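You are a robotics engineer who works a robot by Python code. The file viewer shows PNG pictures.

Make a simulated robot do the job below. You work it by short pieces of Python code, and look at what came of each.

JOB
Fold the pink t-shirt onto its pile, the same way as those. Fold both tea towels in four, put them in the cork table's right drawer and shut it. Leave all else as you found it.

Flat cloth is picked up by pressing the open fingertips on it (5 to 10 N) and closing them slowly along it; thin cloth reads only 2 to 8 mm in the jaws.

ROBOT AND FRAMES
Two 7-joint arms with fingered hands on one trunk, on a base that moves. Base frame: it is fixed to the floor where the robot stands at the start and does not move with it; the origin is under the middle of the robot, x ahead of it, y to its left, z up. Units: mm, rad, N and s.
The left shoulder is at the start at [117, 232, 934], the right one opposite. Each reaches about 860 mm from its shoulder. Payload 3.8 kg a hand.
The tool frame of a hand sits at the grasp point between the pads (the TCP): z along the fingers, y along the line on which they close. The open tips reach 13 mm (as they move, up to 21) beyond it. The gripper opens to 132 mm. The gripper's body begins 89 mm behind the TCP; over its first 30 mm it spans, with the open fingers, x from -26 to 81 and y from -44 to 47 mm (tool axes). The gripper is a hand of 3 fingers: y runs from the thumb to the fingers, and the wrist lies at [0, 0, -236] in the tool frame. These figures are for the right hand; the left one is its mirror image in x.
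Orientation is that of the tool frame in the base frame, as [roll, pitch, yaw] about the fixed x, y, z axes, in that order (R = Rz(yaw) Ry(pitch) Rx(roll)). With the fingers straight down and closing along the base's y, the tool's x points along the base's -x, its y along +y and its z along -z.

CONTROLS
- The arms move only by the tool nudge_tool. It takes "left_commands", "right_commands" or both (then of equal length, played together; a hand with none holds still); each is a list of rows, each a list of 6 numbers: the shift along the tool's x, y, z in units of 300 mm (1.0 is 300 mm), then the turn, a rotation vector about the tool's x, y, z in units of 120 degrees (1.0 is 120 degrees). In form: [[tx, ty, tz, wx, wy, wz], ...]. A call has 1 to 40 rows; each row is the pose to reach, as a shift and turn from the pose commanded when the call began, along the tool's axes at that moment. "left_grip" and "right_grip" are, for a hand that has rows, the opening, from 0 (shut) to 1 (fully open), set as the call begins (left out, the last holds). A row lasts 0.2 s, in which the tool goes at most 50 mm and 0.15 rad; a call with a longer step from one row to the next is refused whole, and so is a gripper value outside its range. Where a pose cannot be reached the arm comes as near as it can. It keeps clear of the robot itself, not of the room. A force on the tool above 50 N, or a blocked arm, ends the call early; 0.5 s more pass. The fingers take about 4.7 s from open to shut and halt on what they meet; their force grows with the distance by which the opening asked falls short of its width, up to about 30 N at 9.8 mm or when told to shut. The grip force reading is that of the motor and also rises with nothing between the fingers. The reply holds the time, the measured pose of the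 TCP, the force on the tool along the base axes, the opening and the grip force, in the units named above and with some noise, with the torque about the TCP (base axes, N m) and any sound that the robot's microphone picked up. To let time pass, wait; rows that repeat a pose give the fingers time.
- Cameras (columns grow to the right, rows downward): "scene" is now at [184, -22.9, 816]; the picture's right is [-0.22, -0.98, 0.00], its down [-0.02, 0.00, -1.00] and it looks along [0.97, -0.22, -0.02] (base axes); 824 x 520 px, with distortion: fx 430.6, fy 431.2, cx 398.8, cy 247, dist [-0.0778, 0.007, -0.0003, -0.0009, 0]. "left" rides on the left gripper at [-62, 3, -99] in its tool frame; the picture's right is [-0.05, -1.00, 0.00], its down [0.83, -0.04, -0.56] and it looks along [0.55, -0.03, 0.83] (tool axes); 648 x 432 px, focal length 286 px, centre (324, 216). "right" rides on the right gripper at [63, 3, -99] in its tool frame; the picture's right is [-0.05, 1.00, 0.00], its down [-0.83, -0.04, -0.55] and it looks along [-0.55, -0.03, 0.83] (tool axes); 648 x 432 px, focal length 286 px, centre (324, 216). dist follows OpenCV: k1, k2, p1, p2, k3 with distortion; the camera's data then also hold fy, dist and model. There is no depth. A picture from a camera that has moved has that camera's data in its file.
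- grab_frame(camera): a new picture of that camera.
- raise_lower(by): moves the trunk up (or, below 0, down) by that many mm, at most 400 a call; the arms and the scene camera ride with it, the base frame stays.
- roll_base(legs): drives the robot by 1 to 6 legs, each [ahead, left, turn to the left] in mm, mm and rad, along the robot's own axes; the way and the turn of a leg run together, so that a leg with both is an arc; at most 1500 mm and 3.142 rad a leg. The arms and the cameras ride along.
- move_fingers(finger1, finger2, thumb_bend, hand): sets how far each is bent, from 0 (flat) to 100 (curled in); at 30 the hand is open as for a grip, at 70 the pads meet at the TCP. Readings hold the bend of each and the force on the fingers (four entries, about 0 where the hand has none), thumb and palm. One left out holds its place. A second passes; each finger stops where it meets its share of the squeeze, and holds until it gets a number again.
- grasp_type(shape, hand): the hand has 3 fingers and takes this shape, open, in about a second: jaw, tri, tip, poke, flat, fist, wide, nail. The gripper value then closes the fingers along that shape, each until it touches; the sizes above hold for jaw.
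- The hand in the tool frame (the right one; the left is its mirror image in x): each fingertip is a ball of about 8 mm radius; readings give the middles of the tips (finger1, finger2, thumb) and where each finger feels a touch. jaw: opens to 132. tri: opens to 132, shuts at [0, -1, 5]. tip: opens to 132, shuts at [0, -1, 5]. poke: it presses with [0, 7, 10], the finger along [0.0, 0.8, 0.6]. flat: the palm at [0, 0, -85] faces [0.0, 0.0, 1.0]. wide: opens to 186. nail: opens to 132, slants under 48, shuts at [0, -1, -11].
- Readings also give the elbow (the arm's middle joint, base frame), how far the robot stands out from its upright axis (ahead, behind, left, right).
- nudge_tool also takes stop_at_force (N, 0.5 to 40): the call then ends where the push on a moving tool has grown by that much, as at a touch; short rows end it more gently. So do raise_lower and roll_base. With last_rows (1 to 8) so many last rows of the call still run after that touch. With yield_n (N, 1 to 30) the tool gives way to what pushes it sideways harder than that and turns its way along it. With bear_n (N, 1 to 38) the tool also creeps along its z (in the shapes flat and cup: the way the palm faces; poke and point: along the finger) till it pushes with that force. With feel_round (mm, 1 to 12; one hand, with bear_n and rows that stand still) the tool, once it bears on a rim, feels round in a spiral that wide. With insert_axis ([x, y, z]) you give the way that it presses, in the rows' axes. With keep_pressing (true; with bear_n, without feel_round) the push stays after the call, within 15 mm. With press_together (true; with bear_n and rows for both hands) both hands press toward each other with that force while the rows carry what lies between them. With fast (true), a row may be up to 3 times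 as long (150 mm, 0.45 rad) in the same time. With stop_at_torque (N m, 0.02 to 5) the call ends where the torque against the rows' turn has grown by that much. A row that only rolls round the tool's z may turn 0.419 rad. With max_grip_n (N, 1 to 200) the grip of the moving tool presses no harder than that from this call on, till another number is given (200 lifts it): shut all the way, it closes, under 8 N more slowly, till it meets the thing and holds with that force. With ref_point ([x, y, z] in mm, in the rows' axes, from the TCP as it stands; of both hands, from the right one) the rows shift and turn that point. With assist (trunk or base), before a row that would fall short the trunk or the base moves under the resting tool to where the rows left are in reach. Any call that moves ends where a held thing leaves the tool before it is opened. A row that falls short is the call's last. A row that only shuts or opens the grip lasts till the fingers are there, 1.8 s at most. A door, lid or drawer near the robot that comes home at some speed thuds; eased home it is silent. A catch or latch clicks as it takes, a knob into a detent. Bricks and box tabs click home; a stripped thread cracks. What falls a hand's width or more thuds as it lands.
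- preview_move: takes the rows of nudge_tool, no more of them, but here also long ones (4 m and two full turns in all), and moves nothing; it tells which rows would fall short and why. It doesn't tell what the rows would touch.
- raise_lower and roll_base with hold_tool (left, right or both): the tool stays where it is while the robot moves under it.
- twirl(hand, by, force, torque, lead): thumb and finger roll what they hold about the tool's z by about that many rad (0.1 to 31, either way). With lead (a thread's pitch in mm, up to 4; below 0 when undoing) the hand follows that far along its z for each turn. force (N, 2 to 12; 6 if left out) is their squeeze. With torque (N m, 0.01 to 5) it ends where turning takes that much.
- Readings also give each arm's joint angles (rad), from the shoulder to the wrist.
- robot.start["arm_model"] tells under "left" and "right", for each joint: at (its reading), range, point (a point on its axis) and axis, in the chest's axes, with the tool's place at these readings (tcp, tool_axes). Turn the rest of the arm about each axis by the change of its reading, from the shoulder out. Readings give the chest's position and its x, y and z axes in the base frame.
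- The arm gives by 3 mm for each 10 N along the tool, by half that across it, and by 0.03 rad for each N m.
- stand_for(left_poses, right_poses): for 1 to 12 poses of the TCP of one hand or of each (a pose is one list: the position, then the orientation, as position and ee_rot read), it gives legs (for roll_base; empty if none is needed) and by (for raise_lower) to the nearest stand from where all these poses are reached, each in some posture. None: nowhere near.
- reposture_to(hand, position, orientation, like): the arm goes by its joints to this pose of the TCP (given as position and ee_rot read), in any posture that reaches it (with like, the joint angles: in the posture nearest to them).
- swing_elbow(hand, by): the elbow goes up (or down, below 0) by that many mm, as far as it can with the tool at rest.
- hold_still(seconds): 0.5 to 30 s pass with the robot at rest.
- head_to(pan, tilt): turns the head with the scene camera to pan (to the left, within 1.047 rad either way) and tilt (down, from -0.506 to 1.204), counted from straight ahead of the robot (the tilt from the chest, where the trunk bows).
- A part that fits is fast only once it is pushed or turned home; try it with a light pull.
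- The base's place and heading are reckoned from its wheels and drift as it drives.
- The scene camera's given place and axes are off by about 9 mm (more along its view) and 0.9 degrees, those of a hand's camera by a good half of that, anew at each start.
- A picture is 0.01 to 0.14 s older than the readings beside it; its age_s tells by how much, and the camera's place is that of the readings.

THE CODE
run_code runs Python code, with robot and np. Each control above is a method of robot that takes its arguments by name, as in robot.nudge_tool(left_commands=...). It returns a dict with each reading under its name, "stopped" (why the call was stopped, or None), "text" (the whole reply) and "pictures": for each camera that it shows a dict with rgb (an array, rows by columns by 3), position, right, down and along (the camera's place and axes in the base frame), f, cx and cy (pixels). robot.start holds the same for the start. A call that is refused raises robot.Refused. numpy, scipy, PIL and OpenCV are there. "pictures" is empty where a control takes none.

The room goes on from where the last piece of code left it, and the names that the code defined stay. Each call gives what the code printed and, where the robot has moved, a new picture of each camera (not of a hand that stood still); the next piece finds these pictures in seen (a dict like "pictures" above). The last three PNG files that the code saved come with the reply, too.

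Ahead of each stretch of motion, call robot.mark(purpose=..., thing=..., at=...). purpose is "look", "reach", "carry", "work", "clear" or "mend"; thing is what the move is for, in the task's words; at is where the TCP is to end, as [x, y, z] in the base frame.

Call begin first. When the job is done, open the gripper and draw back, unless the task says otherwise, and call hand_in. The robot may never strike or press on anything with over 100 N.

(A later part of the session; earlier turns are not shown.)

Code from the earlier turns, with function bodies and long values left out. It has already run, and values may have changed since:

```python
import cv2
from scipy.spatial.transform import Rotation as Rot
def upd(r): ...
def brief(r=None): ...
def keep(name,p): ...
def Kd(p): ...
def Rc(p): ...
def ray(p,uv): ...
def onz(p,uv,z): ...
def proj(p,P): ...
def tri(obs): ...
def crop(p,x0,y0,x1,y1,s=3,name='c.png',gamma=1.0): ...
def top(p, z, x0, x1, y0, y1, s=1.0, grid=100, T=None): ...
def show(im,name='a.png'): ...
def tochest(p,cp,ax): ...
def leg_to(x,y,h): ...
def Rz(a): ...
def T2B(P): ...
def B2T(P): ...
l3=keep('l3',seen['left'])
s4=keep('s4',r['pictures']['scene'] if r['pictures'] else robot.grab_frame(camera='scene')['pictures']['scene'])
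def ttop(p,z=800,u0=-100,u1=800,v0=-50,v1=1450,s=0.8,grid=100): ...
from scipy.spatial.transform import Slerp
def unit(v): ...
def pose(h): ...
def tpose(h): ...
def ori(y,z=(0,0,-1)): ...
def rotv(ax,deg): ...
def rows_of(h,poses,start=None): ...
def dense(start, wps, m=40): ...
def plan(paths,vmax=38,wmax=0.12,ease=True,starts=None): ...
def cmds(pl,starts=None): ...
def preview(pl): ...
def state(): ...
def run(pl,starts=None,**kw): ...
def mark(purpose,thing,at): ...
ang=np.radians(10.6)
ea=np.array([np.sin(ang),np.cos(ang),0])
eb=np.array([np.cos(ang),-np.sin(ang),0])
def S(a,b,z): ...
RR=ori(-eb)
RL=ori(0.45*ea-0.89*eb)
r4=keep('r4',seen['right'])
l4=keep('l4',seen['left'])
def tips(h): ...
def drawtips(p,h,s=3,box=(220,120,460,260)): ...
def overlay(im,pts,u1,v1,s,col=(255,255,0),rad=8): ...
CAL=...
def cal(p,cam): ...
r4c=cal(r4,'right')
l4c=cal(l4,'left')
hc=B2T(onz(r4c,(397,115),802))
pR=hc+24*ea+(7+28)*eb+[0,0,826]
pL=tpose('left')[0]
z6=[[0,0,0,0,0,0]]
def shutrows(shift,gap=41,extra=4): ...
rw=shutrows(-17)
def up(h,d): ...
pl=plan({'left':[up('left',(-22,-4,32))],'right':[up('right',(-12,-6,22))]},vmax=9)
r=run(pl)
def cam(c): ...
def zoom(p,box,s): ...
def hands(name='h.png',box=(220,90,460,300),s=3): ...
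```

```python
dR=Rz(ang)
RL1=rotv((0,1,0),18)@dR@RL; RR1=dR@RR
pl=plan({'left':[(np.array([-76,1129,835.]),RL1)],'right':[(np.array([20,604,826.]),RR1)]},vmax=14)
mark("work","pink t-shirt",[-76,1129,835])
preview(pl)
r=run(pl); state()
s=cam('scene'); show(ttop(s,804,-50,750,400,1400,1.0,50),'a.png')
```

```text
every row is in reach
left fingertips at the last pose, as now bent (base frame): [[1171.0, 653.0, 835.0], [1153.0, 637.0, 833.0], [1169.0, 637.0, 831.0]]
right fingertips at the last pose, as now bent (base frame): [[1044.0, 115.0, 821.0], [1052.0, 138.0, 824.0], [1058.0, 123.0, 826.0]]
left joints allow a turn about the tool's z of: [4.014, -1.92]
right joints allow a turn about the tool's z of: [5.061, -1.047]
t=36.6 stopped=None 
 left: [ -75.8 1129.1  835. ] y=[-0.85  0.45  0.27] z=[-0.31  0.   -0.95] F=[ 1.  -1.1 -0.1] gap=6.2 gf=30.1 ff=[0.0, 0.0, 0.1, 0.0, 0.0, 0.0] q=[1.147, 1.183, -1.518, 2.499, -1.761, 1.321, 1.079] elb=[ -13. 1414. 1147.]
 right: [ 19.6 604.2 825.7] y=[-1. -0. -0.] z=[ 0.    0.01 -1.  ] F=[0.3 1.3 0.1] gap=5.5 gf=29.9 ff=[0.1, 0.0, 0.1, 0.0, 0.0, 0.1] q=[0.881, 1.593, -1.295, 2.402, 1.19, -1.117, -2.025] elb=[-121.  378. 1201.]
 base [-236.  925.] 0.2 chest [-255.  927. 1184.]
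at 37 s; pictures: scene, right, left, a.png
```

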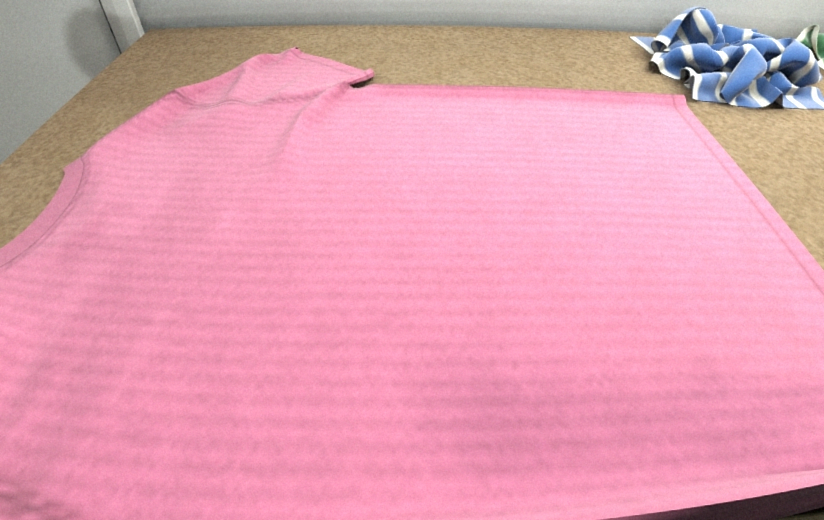

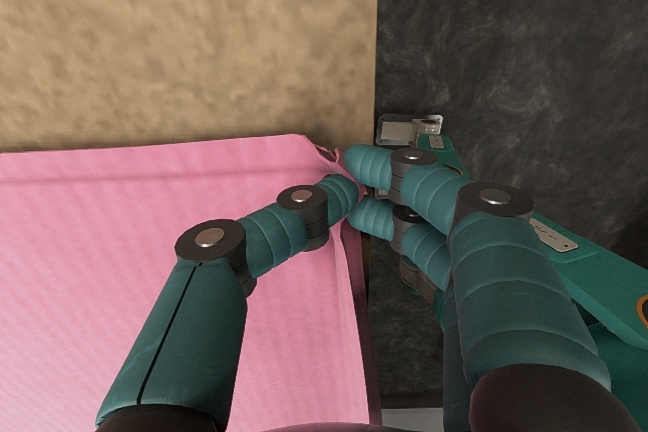

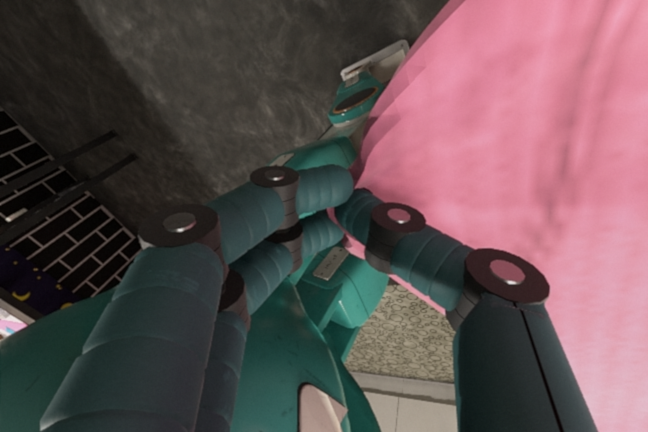

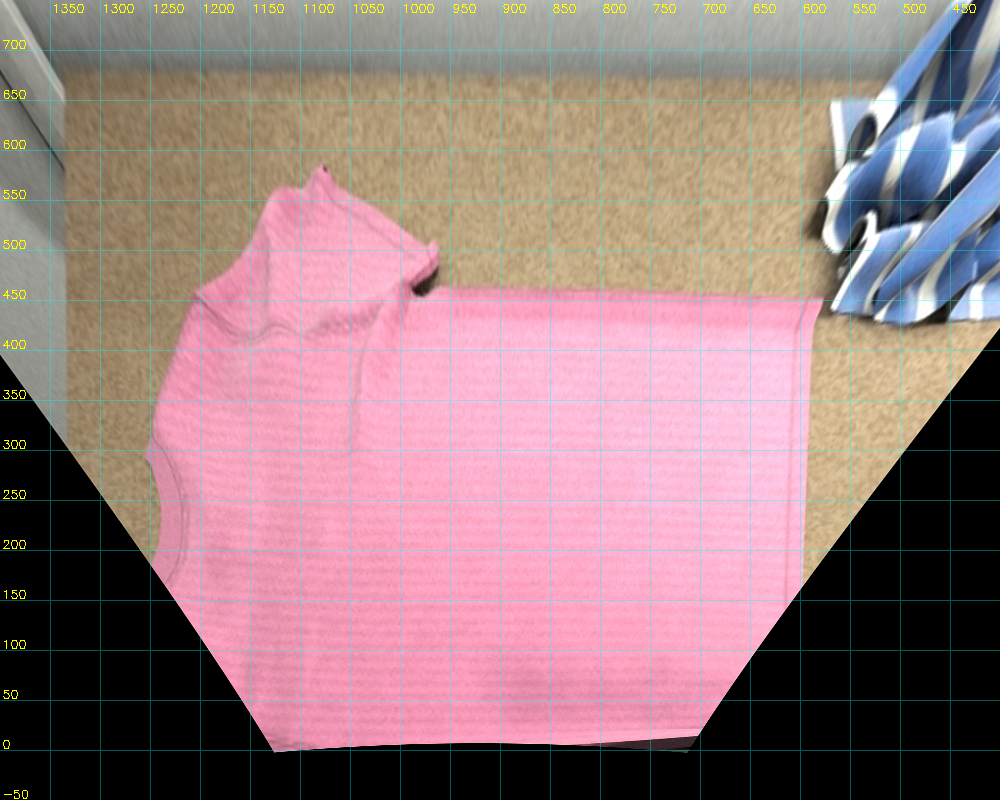

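```python
def arc(h,end,H,Rend,n=6,ax=None):
    p0,R0=tpose(h); end=np.array(end,float); sl=Slerp([0,1],Rot.from_matrix([R0,Rend])); W=[]
    for k in range(1,n+1):
        t=k/n; c=(1-np.cos(np.pi*t))/2; p=p0+(end-p0)*c; p[2]+=H*np.sin(np.pi*t); W.append((p,sl([t]).as_matrix()[0]))
    return W
RL2=rotv((0,1,0),35)@dR@RL; RR2=rotv((0,1,0),45)@dR@RR
pl=plan({'left':arc('left',(203,1131,842),85,RL2),'right':arc('right',(106,603,836),28,RR2)},vmax=20)
mark("work","pink t-shirt",[203,1131,842])
pv=preview(pl)
if 'every row' in pv['text']:
    r=run(pl); state()
    s=cam('scene'); show(ttop(s,806,-50,750,400,1400,1.0,50),'a.png')
```

```text
every row is in reach
left fingertips at the last pose, as now bent (base frame): [[1432.0, 554.0, 839.0], [1413.0, 538.0, 841.0], [1428.0, 539.0, 835.0]]
right fingertips at the last pose, as now bent (base frame): [[1125.0, 83.0, 843.0], [1135.0, 105.0, 846.0], [1140.0, 90.0, 839.0]]
left joints allow a turn about the tool's z of: [3.142, -2.967]
right joints allow a turn about the tool's z of: [5.934, -0.349]
t=41.7 stopped=None 
 left: [ 202.9 1130.8  841.5] y=[-0.73  0.45  0.51] z=[-0.57  0.   -0.82] F=[-0.3 -0.8 -0.1] gap=6.2 gf=30.2 ff=[0.0, 0.1, 0.0, 0.0, 0.1, 0.0] q=[1.379, 0.663, -1.443, 0.986, -1.239, 1.759, 0.112] elb=[  88. 1265. 1130.]
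 right: [106.4 603.3 836.2] y=[-0.7   0.    0.71] z=[-0.71  0.   -0.7 ] F=[ 0.6  0.7 -0.2] gap=4.6 gf=29.6 ff=[0.0, 0.1, 0.0, 0.1, 0.0, 0.0] q=[1.168, 1.0, -1.363, 1.306, 1.89, -1.85, -2.602] elb=[  28.  482. 1121.]
 base [-236.  925.] 0.2 chest [-254.  927. 1184.]
at 42 s; pictures: scene, right, left, a.png
```

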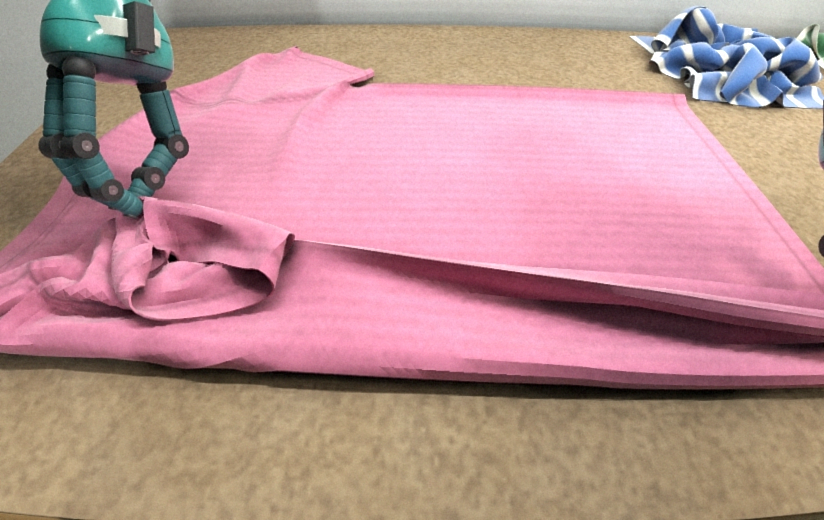

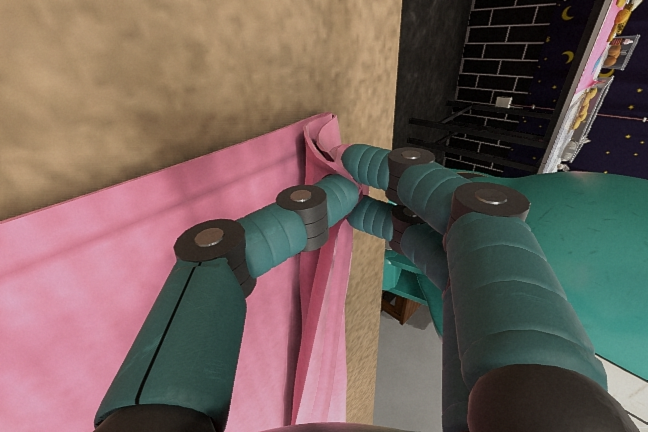

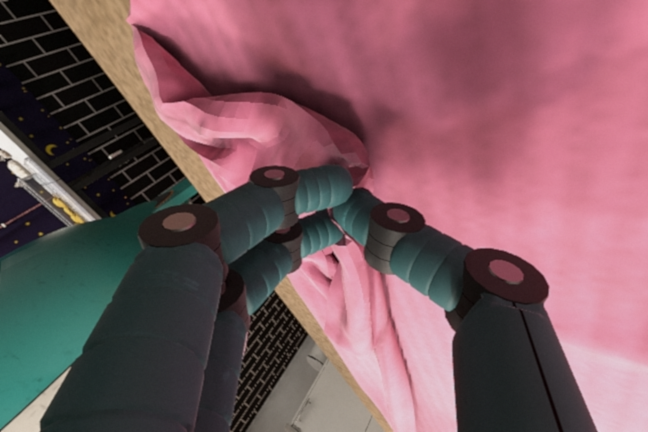

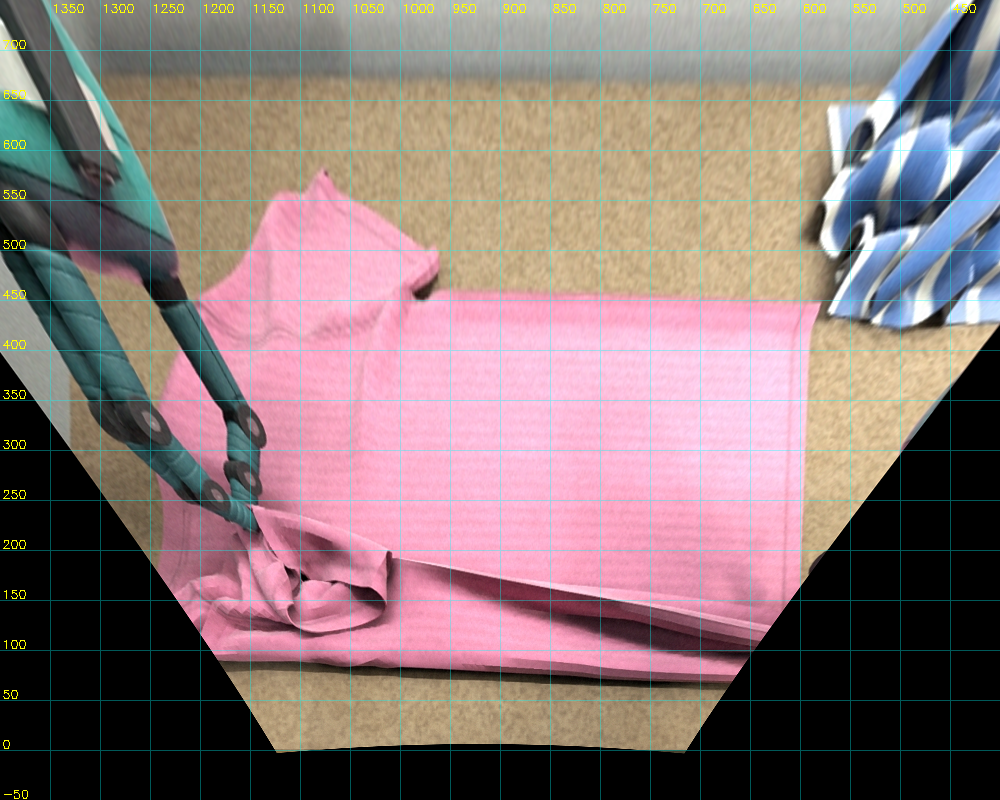

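```python
mark("clear","pink t-shirt",[260,1131,960])
pLn,_=tpose('left'); pRn,_=tpose('right')
hold=lambda h,n:[tpose(h)]*n
RLv=ori((-0.89,0.45)); RRv=ori((-1,0))
pl=plan({'left':[(pLn+[14,0,4],RL2),(pLn+[36,0,30],rotv((0,1,0),22)@RLv),(np.array([270,1135,960.]),RLv)],
         'right':[(pRn+[16,0,3],RR2),(pRn+[50,0,22],rotv((0,1,0),28)@RRv),(np.array([240,610,960.]),RRv)]},vmax=22,wmax=0.1)
pl={h:hold(h,4)+v for h,v in pl.items()}
pv=preview(pl)
if 'every row' in pv['text']:
    r=run(pl,left_grip=0.31,right_grip=0.31); state()
    s=cam('scene'); show(ttop(s,806,-50,750,400,1400,1.0,50),'a.png')
```

```text
every row is in reach
left fingertips at the last pose, as now bent (base frame): [[1497.0, 533.0, 961.0], [1479.0, 517.0, 956.0], [1494.0, 518.0, 959.0]]
right fingertips at the last pose, as now bent (base frame): [[1252.0, 41.0, 955.0], [1259.0, 64.0, 958.0], [1265.0, 49.0, 960.0]]
left joints allow a turn about the tool's z of: [3.316, -2.618]
right joints allow a turn about the tool's z of: [5.411, -0.524]
t=47.0 stopped=None 
 left: [ 270.3 1134.3  960. ] y=[-0.89  0.46  0.01] z=[-0.01 -0.   -1.  ] F=[-0.1  0.1 -0.1] gap=41.9 gf=0.1 ff=[0.1, 0.1, 0.0, 0.0, 0.0, 0.1] q=[1.553, 0.997, -1.353, 1.543, -1.475, 1.478, 0.387] elb=[  57. 1341. 1222.]
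 right: [240.  610.3 960. ] y=[-1.   -0.01 -0.  ] z=[ 0.  0. -1.] F=[0. 0. 0.] gap=42.1 gf=0.0 ff=[0.1, 0.1, 0.0, 0.0, 0.0, 0.1] q=[1.342, 1.269, -1.164, 1.679, 1.62, -1.515, -2.44] elb=[  -6.  440. 1211.]
 base [-236.  925.] 0.2 chest [-255.  927. 1184.]
at 47 s; pictures: scene, right, left, a.png
```

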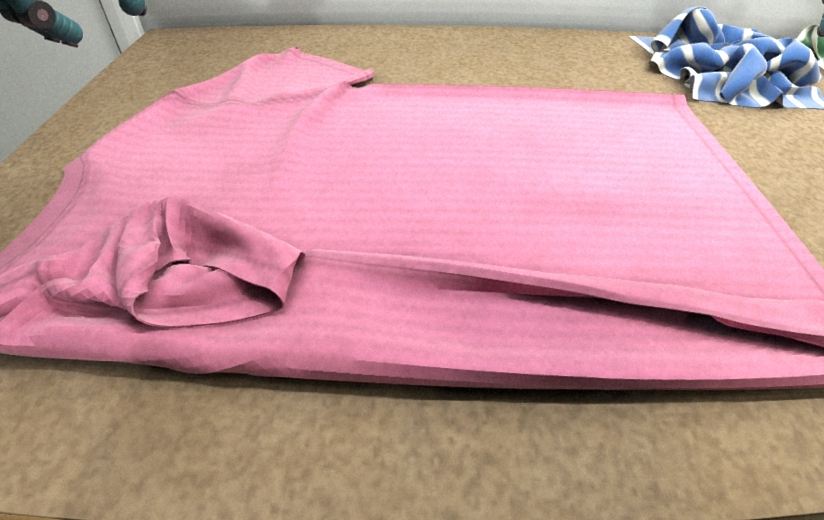

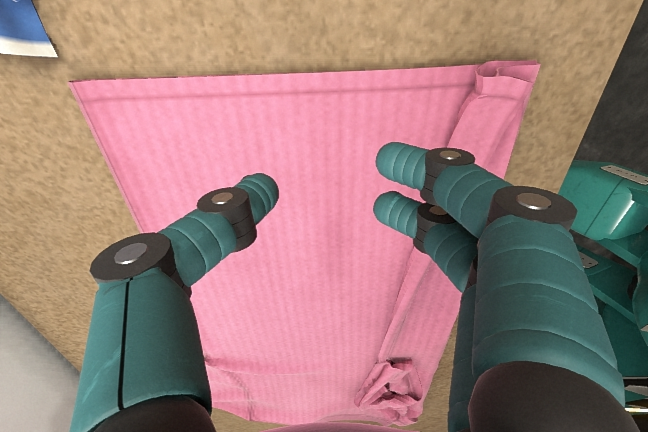

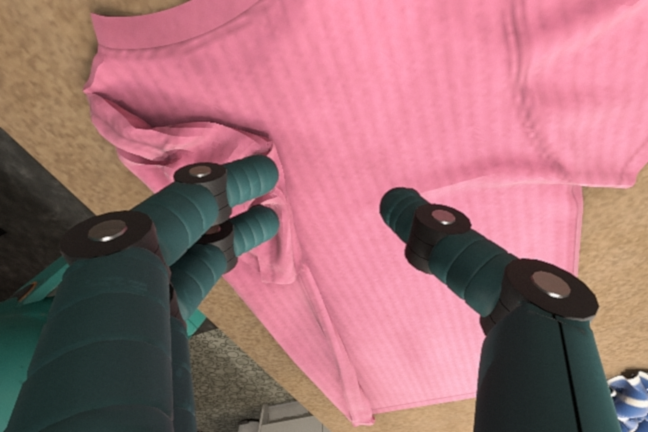

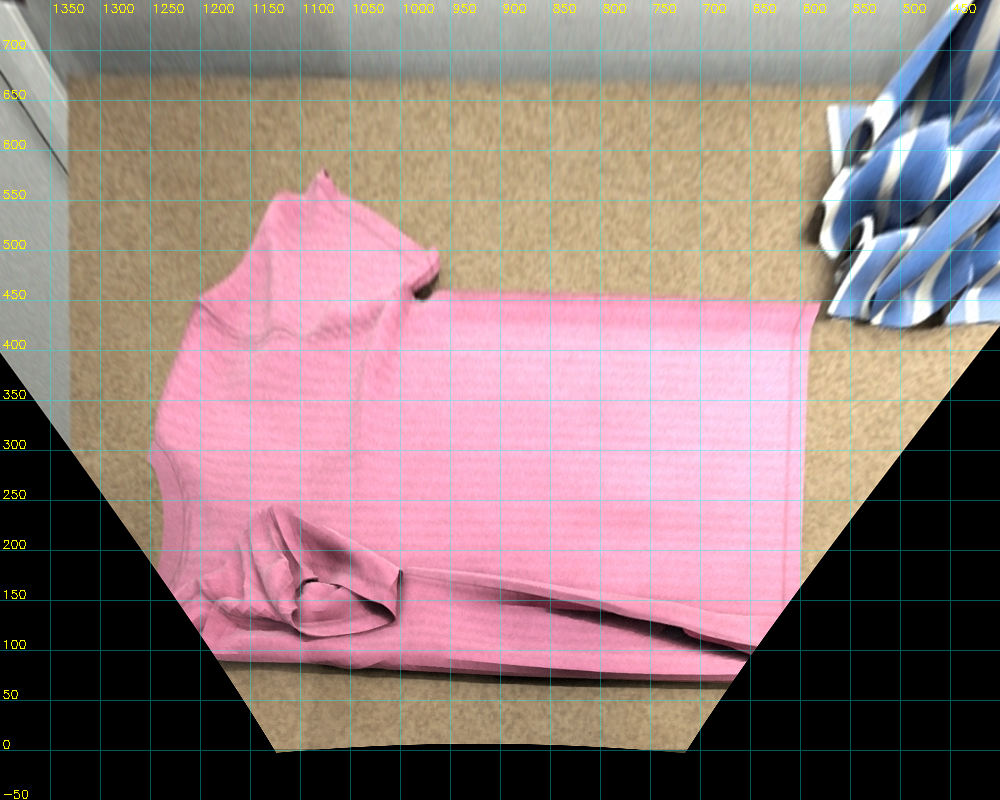

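```python
r5=keep('r5',cam('right')); l5=keep('l5',cam('left')); s6=keep('s6',cam('scene'))
show(np.hstack([ttop(l5,808,0,600,900,1350,1.5,50),ttop(r5,808,0,600,520,970,1.5,50)]),'a.png')
show(zoom(s6,(0,20,420,400),3),'b.png')
print('collar far tip',B2T(tri([(s6,(63,168)),(l5,(255,0))])[0]))
print('far lower cuff',B2T(tri([(s6,(373,72)),(l5,(632,186))])[0]))
print('far hem',[B2T(x[0]) for x in [tri([(s6,(686,95)),(r5,(69,82))]),tri([(r5,(69,82)),(l5,(581,385))])]])
```

```text
collar far tip [ 258.41897107 1221.62562817  828.5       ]
far lower cuff [505.24610293 958.58263362 807.9       ]
far hem [array([445.06806439, 580.85779504, 808.6       ]), array([461.23962625, 582.30368123, 815.8       ])]
at 47 s; pictures: a.png, b.png
```

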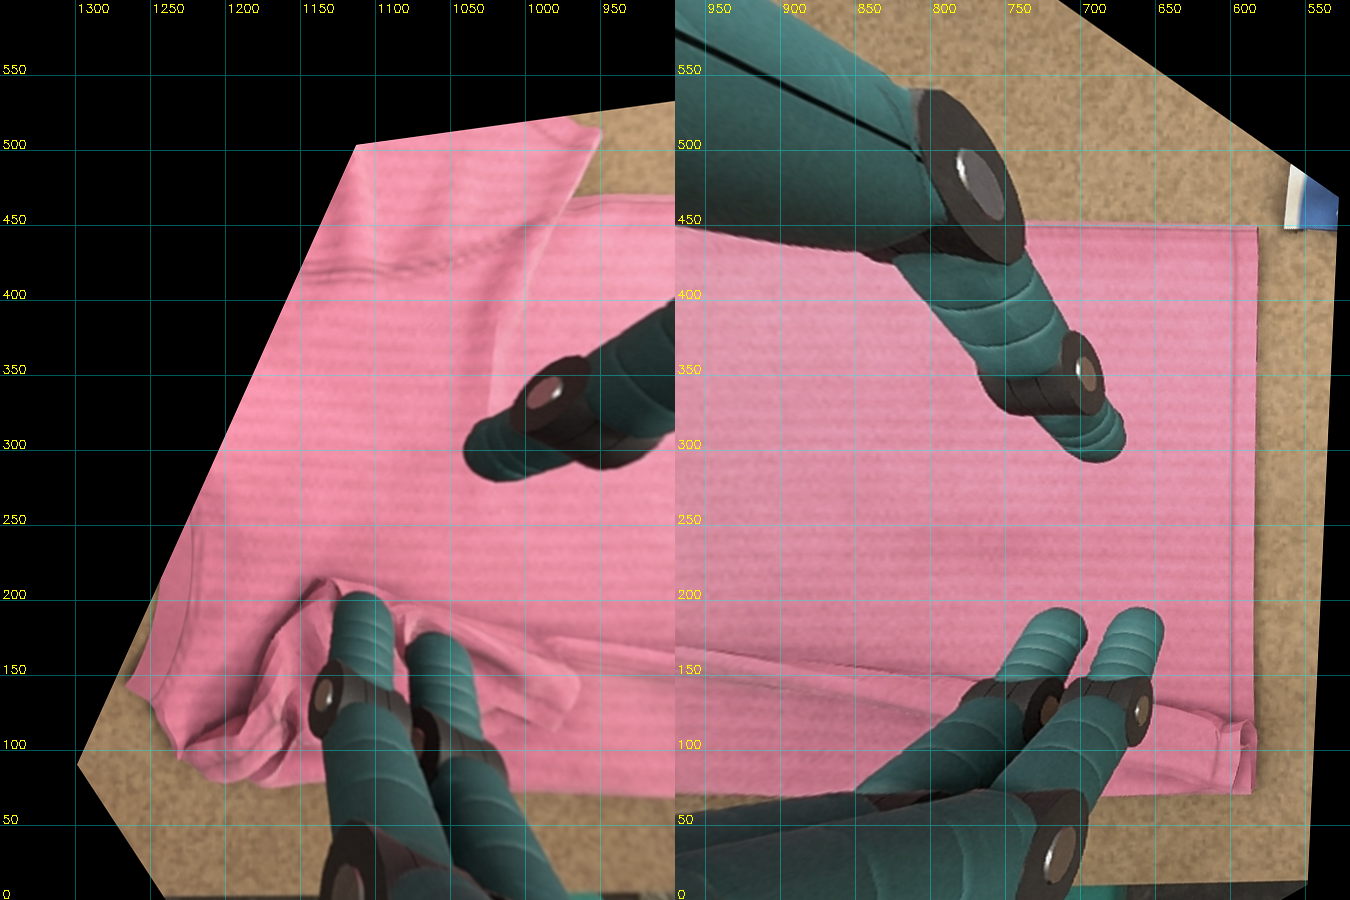

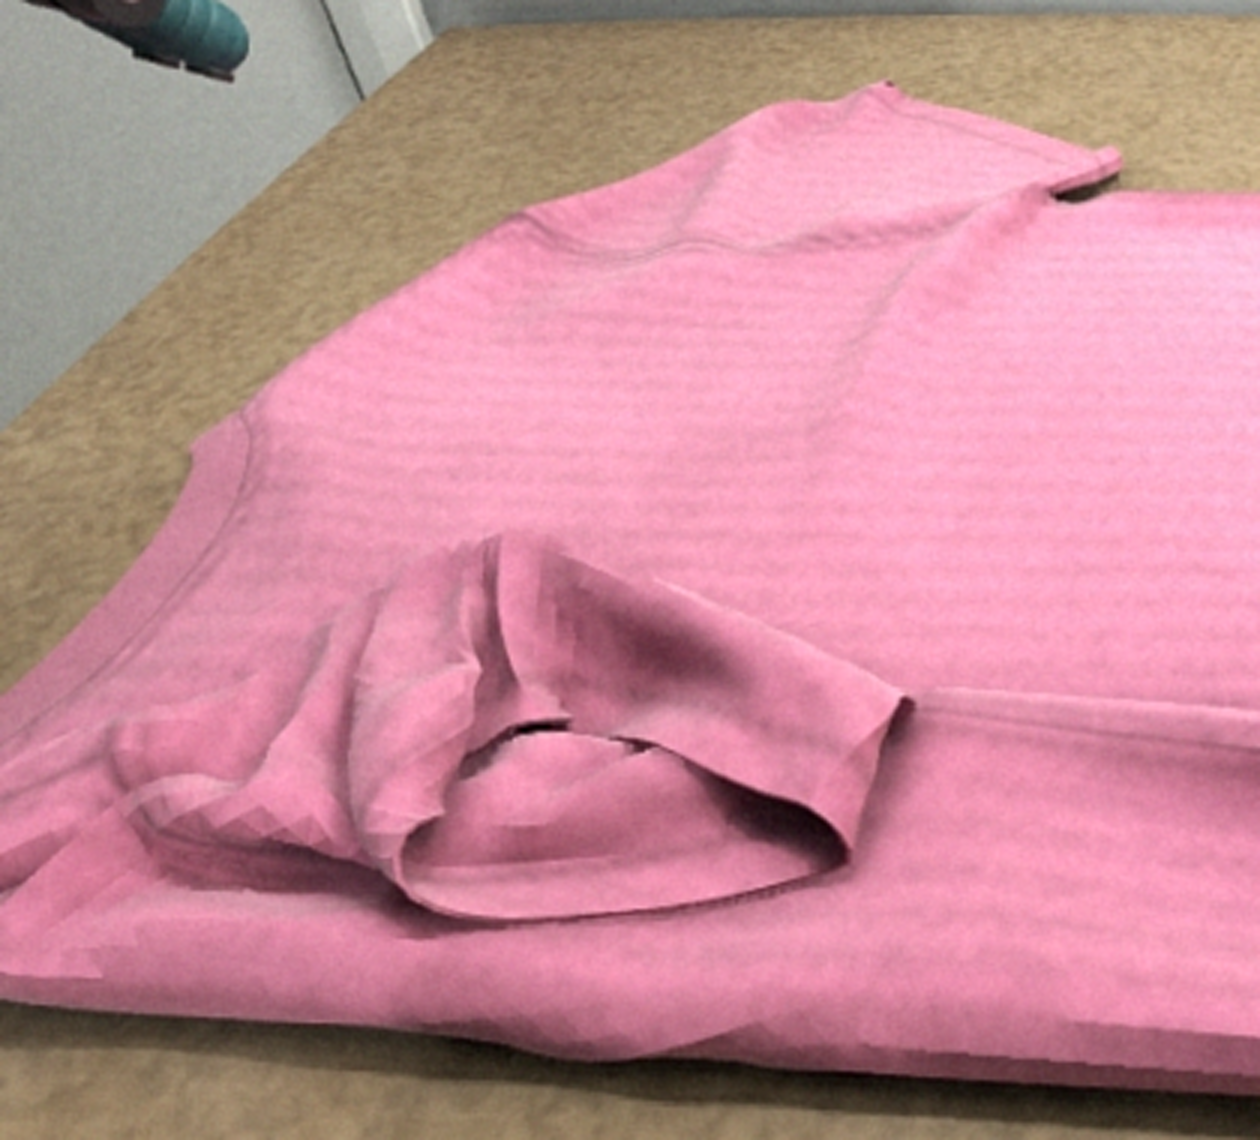

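```python
crop(r5,330,330,450,432,8,'a.png'); crop(l5,70,70,330,320,4,'b.png'); crop(s6,90,180,330,340,5,'c.png')
```

```text
at 47 s; pictures: a.png, b.png, c.png
```

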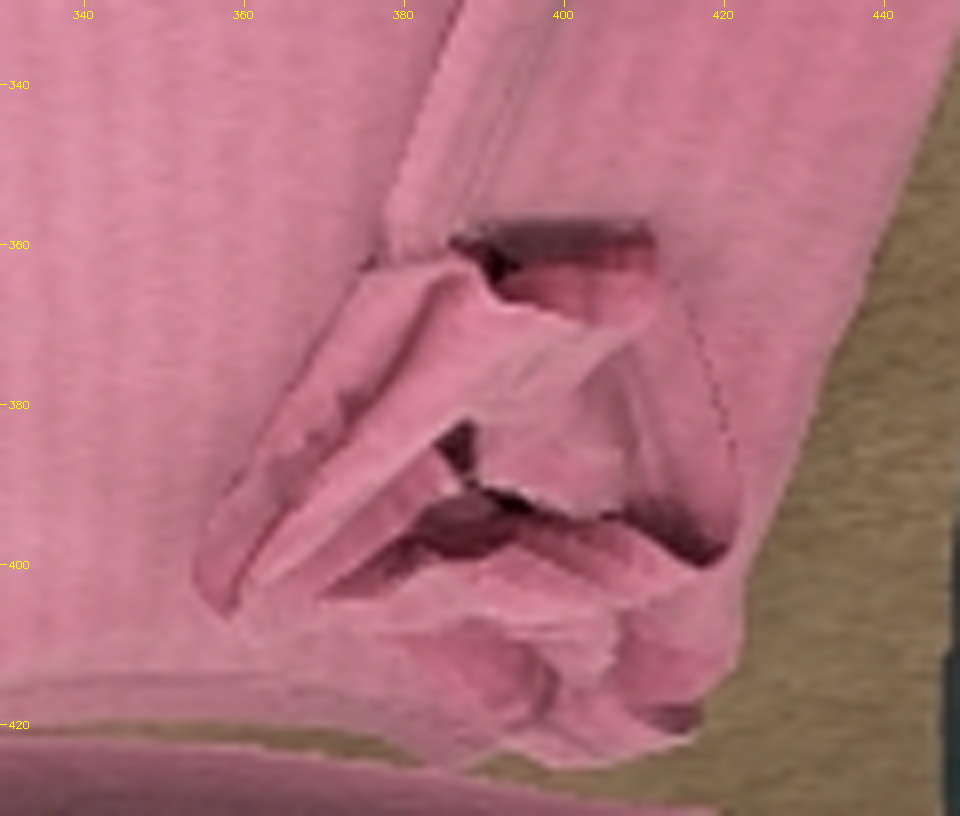

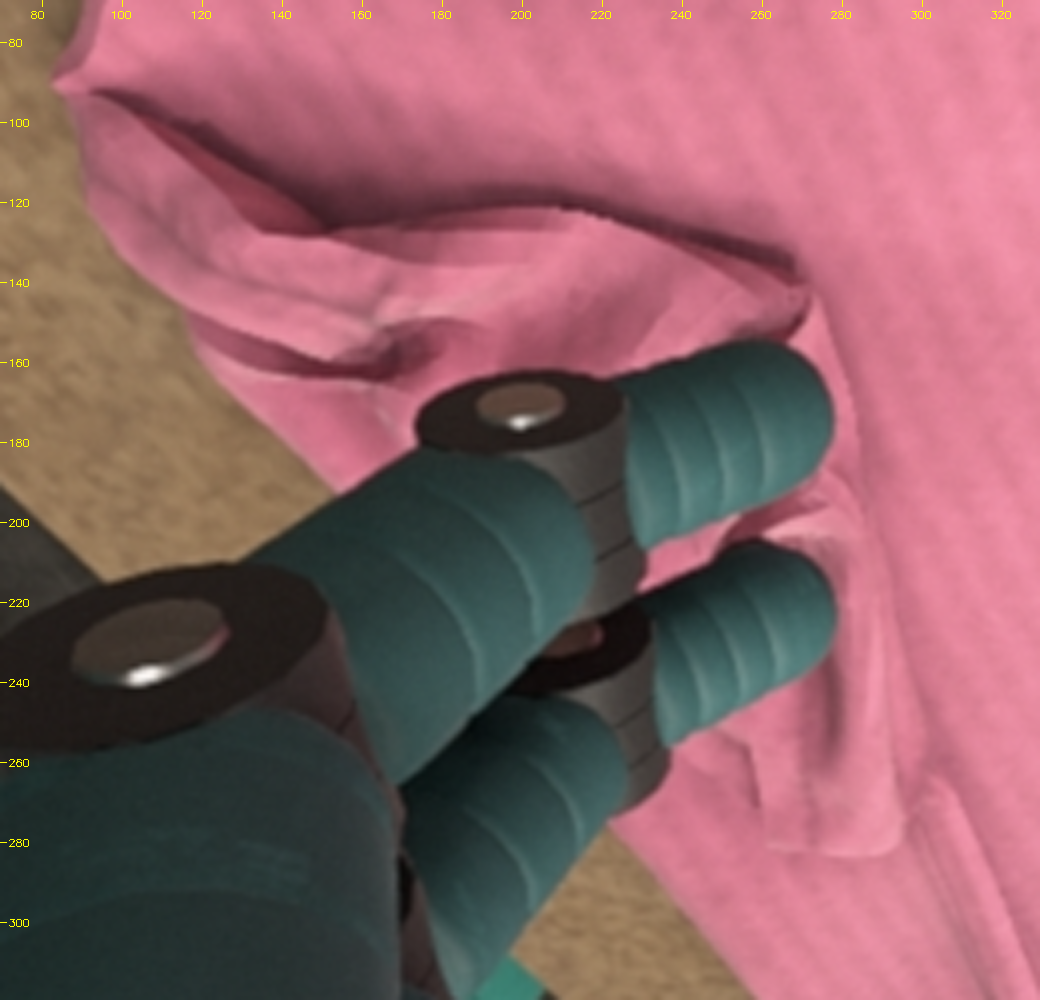

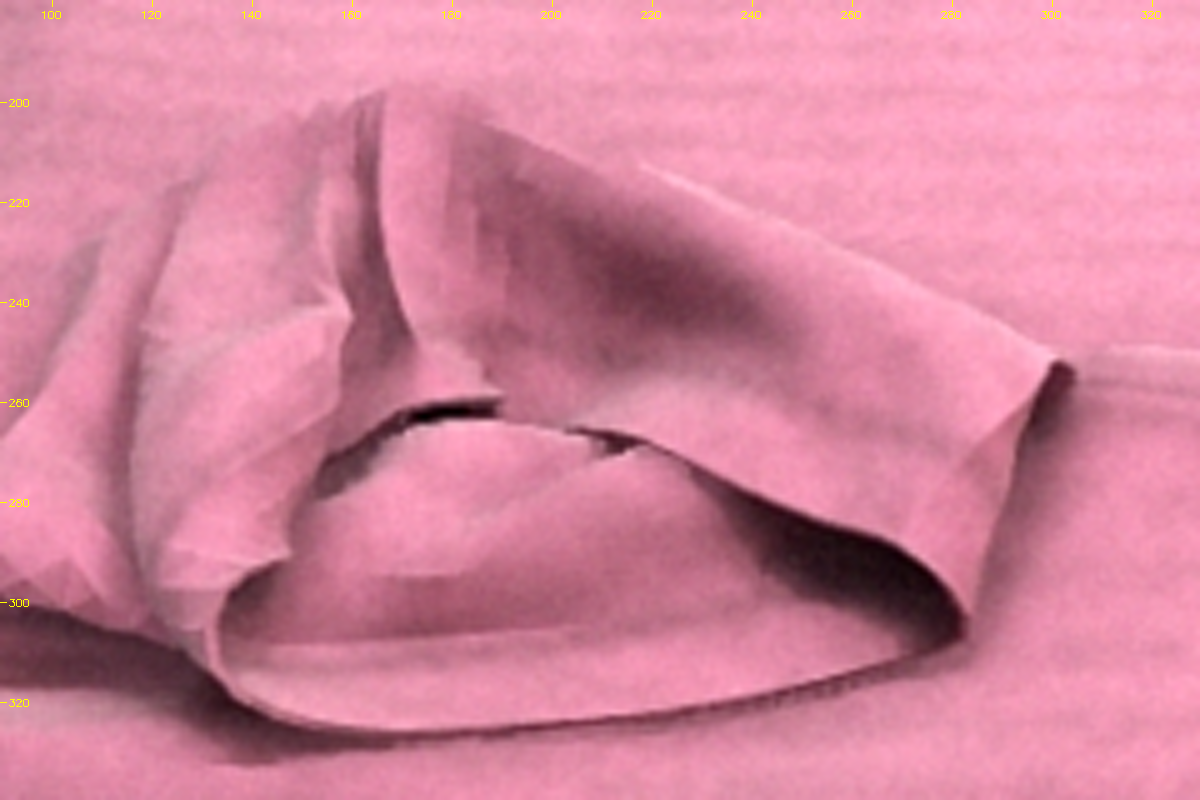

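```python
def T3(*obs): X,e=tri(list(obs)); return B2T(X).round(1),e
print(T3((s6,(133,305)),(r5,(420,400))))
print(T3((s6,(283,305)),(r5,(412,360)),(l5,(262,282))))
print(T3((s6,(303,253)),(r5,(387,361)),(l5,(293,280))))
print(T3((s6,(167,198)),(r5,(358,406)),(l5,(273,142))))
print(T3((s6,(148,290)),(r5,(408,405))))
print(T3((s6,(160,243)),(r5,(385,400))))
print(T3((s6,(170,326)),(r5,(422,388))))
for z in (815,825,835): print(z,B2T(onz(s6,[(133,305),(148,290),(160,243),(170,326)],z)).round())
```

```text
(array([ 103.8, 1079.9,  839.6]), [1.8, 1.8])
(array([121.7, 994.8, 820.5]), [5.0, 3.2, 4.0])
(array([161.1, 987.9, 825.6]), [4.8, 3.8, 4.0])
(array([ 215.2, 1123.5,  823.4]), [13.1, 11.9, 11.2])
(array([ 121.2, 1080.9,  840.6]), [4.6, 4.6])
(array([ 160. , 1088.3,  834.5]), [1.0, 1.0])
(array([  99.4, 1061.5,  827.9]), [0.2, 0.2])
815 [[ 124. 1101.  815.]
 [ 136. 1096.  815.]
 [ 180. 1105.  815.]
 [ 108. 1070.  815.]]
825 [[ 116. 1093.  825.]
 [ 128. 1088.  825.]
 [ 171. 1097.  825.]
 [ 102. 1064.  825.]]
835 [[ 109. 1085.  835.]
 [ 120. 1081.  835.]
 [ 161. 1089.  835.]
 [  95. 1057.  835.]]
at 47 s; pictures: none, as the robot has not moved
```

```python
mark("mend","pink t-shirt",[113,1076,832])
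Rm=ori((-0.17,0.985))
pl=plan({'left':[(np.array([125,1080,895.]),Rm),(np.array([113,1076,862.]),Rm)]},vmax=30)
pv=preview(pl)
if 'every row' in pv['text']:
    r=run(pl,left_grip=0.27); state()
    l6=cam('left'); show(overlay(ttop(l6,832,30,230,980,1200,4,20),B2T(tips('left')),230,1200,4),'a.png')
```

```text
every row is in reach
left fingertips at the last pose, as now bent (base frame): [[1337.0, 552.0, 856.0], [1314.0, 558.0, 856.0], [1315.0, 499.0, 857.0]]
left joints allow a turn about the tool's z of: [2.967, -2.967]
t=49.9 stopped=None 
 left: [ 113.3 1076.2  860.9] y=[-0.17  0.99 -0.  ] z=[ 0. -0. -1.] F=[ 0.1 -0.2  0.2] gap=34.3 gf=0.0 ff=[0.0, 0.0, 0.0, 0.0, 0.1, 0.1] q=[1.395, 1.007, -1.468, 2.136, -1.772, 1.318, 0.044] elb=[  47. 1357. 1177.]
 right: [239.9 610.2 959.8] y=[-1.   -0.01 -0.  ] z=[ 0.  0. -1.] F=[ 0.1 -0.3  0. ] gap=42.1 gf=0.0 ff=[0.0, 0.0, 0.0, 0.1, 0.0, 0.0] q=[1.344, 1.271, -1.164, 1.681, 1.62, -1.515, -2.44] elb=[  -5.  440. 1210.]
 base [-236.  925.] 0.2 chest [-254.  927. 1184.]
at 50 s; pictures: scene, left, a.png
```

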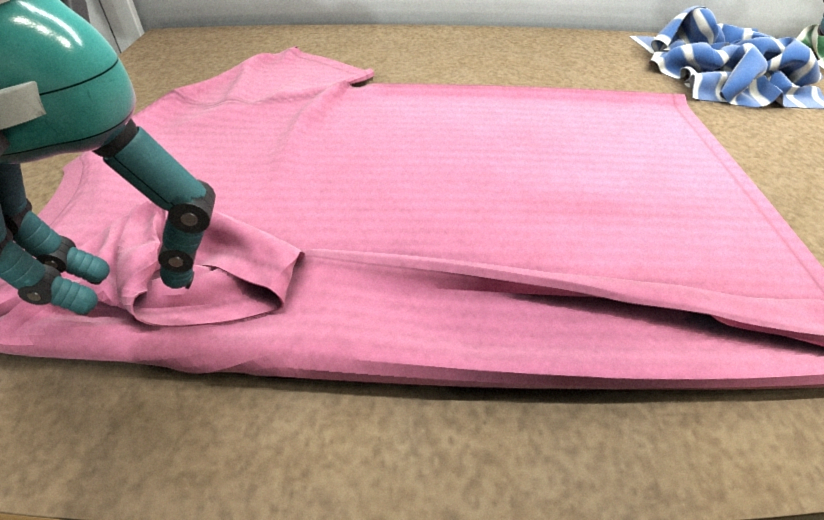

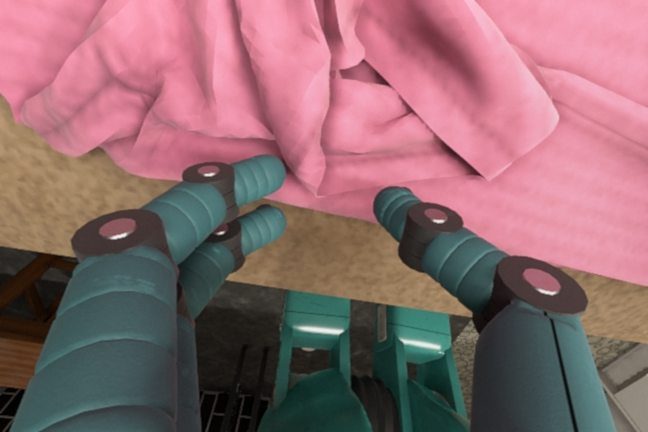

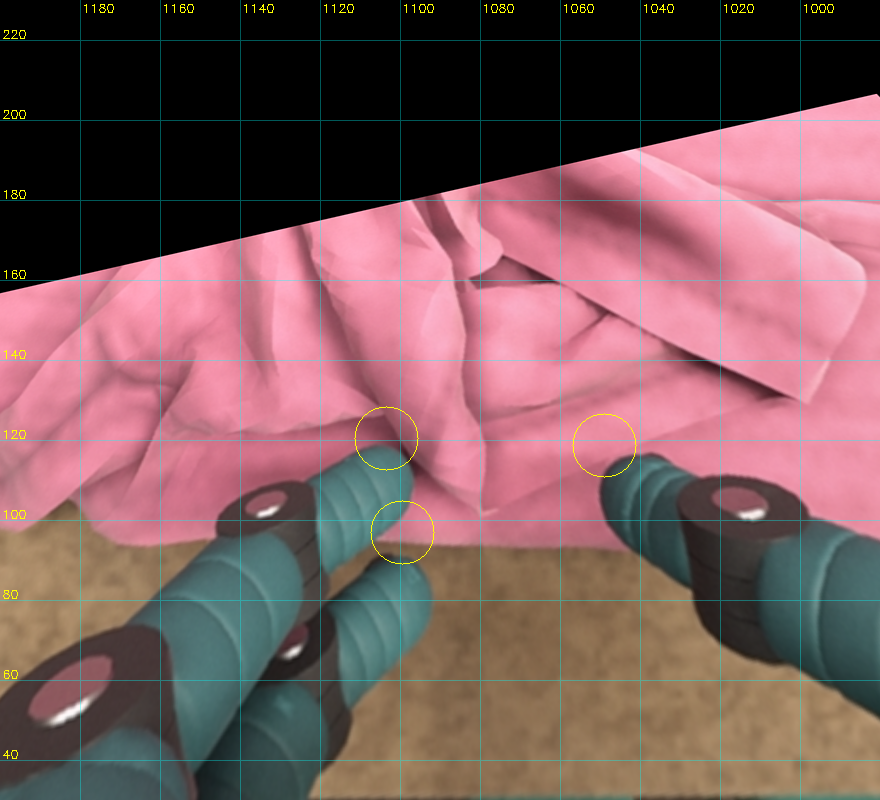

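```python
Rm=ori((-0.28,0.96))
pl=plan({'left':[(np.array([117,1084,834.]),Rm)]},vmax=14); r=run(pl)
r=upd(robot.nudge_tool(left_commands=z6*8,left_grip=0)); state()
pl=plan({'left':[(np.array([135,1086,872.]),Rm)]},vmax=14); r=run(pl); state()
```

```text
left joints allow a turn about the tool's z of: [3.142, -2.967]
t=54.7 stopped=None 
 left: [ 116.9 1083.7  834.3] y=[-0.28  0.96 -0.  ] z=[ 0. -0. -1.] F=[-0.1 -0.   0.2] gap=0.0 gf=30.2 ff=[0.0, 0.0, 0.1, 0.0, 0.0, 0.1] q=[1.351, 0.997, -1.504, 2.093, -1.822, 1.274, 0.126] elb=[  44. 1359. 1165.]
 right: [239.8 610.2 959.7] y=[-1.   -0.01 -0.  ] z=[ 0.  0. -1.] F=[ 0.2 -0.2  0.1] gap=42.1 gf=0.1 ff=[0.1, 0.1, 0.1, 0.0, 0.1, 0.1] q=[1.342, 1.269, -1.164, 1.679, 1.62, -1.515, -2.442] elb=[  -6.  440. 1211.]
 base [-236.  925.] 0.2 chest [-255.  927. 1184.]
left joints allow a turn about the tool's z of: [2.967, -2.967]
t=56.5 stopped=None 
 left: [ 135.5 1086.   872.5] y=[-0.29  0.96  0.  ] z=[-0.01 -0.   -1.  ] F=[-0.1 -0.   0.1] gap=0.0 gf=29.9 ff=[0.0, 0.0, 0.0, 0.0, 0.1, 0.0] q=[1.414, 1.026, -1.45, 2.065, -1.705, 1.321, 0.065] elb=[  44. 1360. 1186.]
 right: [239.9 610.2 959.7] y=[-1.   -0.01 -0.  ] z=[ 0.  0. -1.] F=[ 0.1 -0.4 -0.2] gap=42.1 gf=0.0 ff=[0.0, 0.0, 0.0, 0.1, 0.1, 0.1] q=[1.342, 1.269, -1.164, 1.679, 1.62, -1.515, -2.442] elb=[  -6.  440. 1211.]
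 base [-236.  925.] 0.2 chest [-255.  927. 1184.]
at 57 s; pictures: scene, left
```

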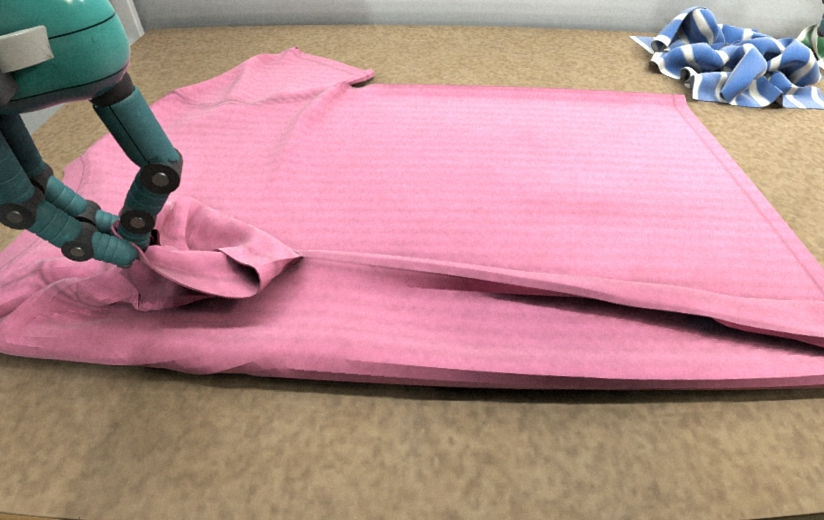

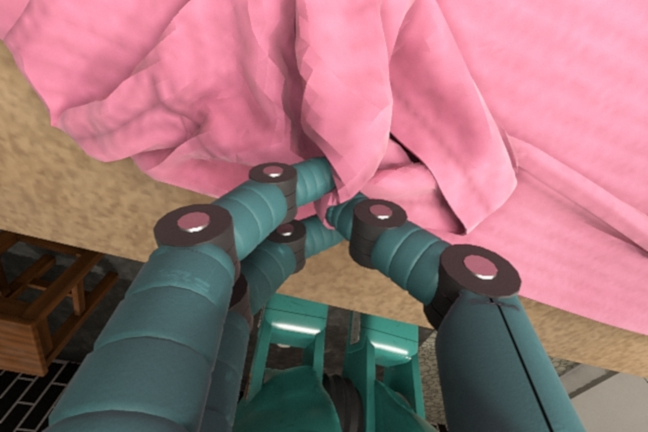

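```python
Rm2=rotv((0,1,0),18)@Rm
mark("work","pink t-shirt",[280,1102,838])
pl=plan({'left':[(np.array([200,1092,892.]),rotv((0,1,0),10)@Rm),(np.array([255,1098,868.]),Rm2),(np.array([280,1102,840.]),Rm2)]},vmax=18)
pv=preview(pl)
if 'every row' in pv['text']:
    r=run(pl); state()
```

```text
every row is in reach
left fingertips at the last pose, as now bent (base frame): [[1495.0, 495.0, 831.0], [1472.0, 492.0, 840.0], [1483.0, 487.0, 836.0]]
left joints allow a turn about the tool's z of: [2.269, -3.84]
t=59.5 stopped=None 
 left: [ 280.  1101.7  840. ] y=[-0.26  0.96  0.09] z=[-0.3   0.   -0.95] F=[-0.5 -0.2  0.2] gap=0.0 gf=29.9 ff=[0.1, 0.1, 0.0, 0.0, 0.0, 0.0] q=[1.438, 0.59, -1.428, 0.906, -1.386, 1.566, -0.717] elb=[  97. 1238. 1142.]
 right: [239.8 610.2 959.8] y=[-1.   -0.01 -0.  ] z=[ 0.  0. -1.] F=[ 0.  -0.1 -0.1] gap=42.1 gf=0.0 ff=[0.0, 0.1, 0.0, 0.0, 0.0, 0.0] q=[1.342, 1.269, -1.164, 1.679, 1.62, -1.515, -2.442] elb=[  -6.  440. 1211.]
 base [-236.  925.] 0.2 chest [-255.  927. 1184.]
at 60 s; pictures: scene, left
```

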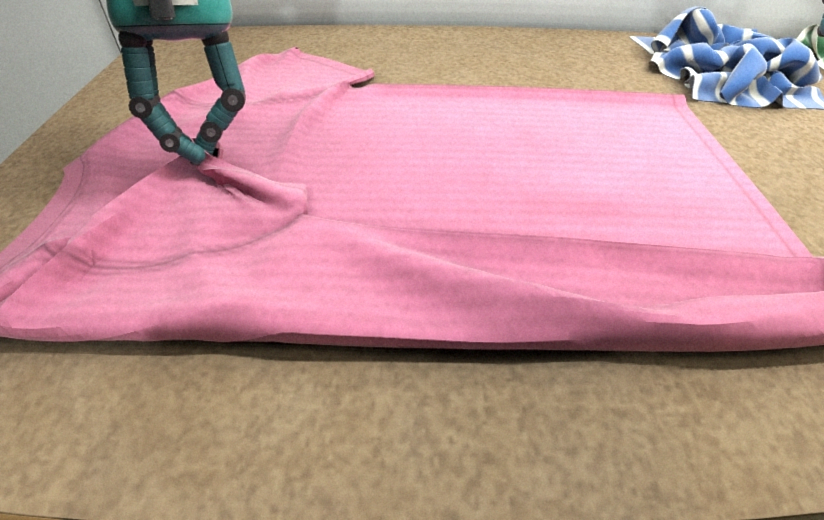

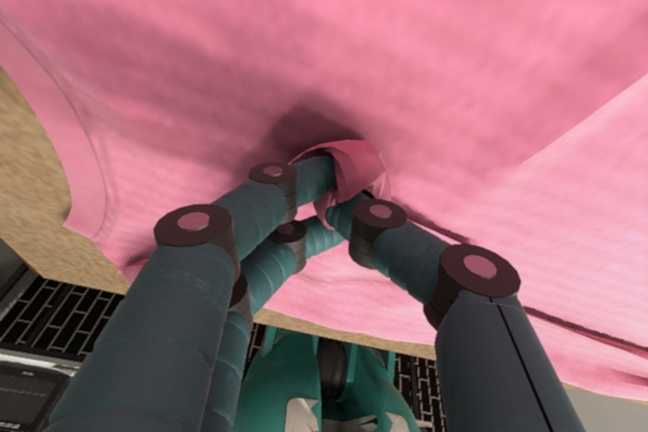

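```python
s=cam('scene'); l=cam('left'); rr=cam('right')
show(ttop(s,810,-50,650,450,1400,1.0,50),'a.png')
show(np.hstack([ttop(l,810,-20,500,900,1350,1.5,50),ttop(rr,810,-20,500,520,970,1.5,50)]),'b.png')
```

```text
at 60 s; pictures: a.png, b.png
```

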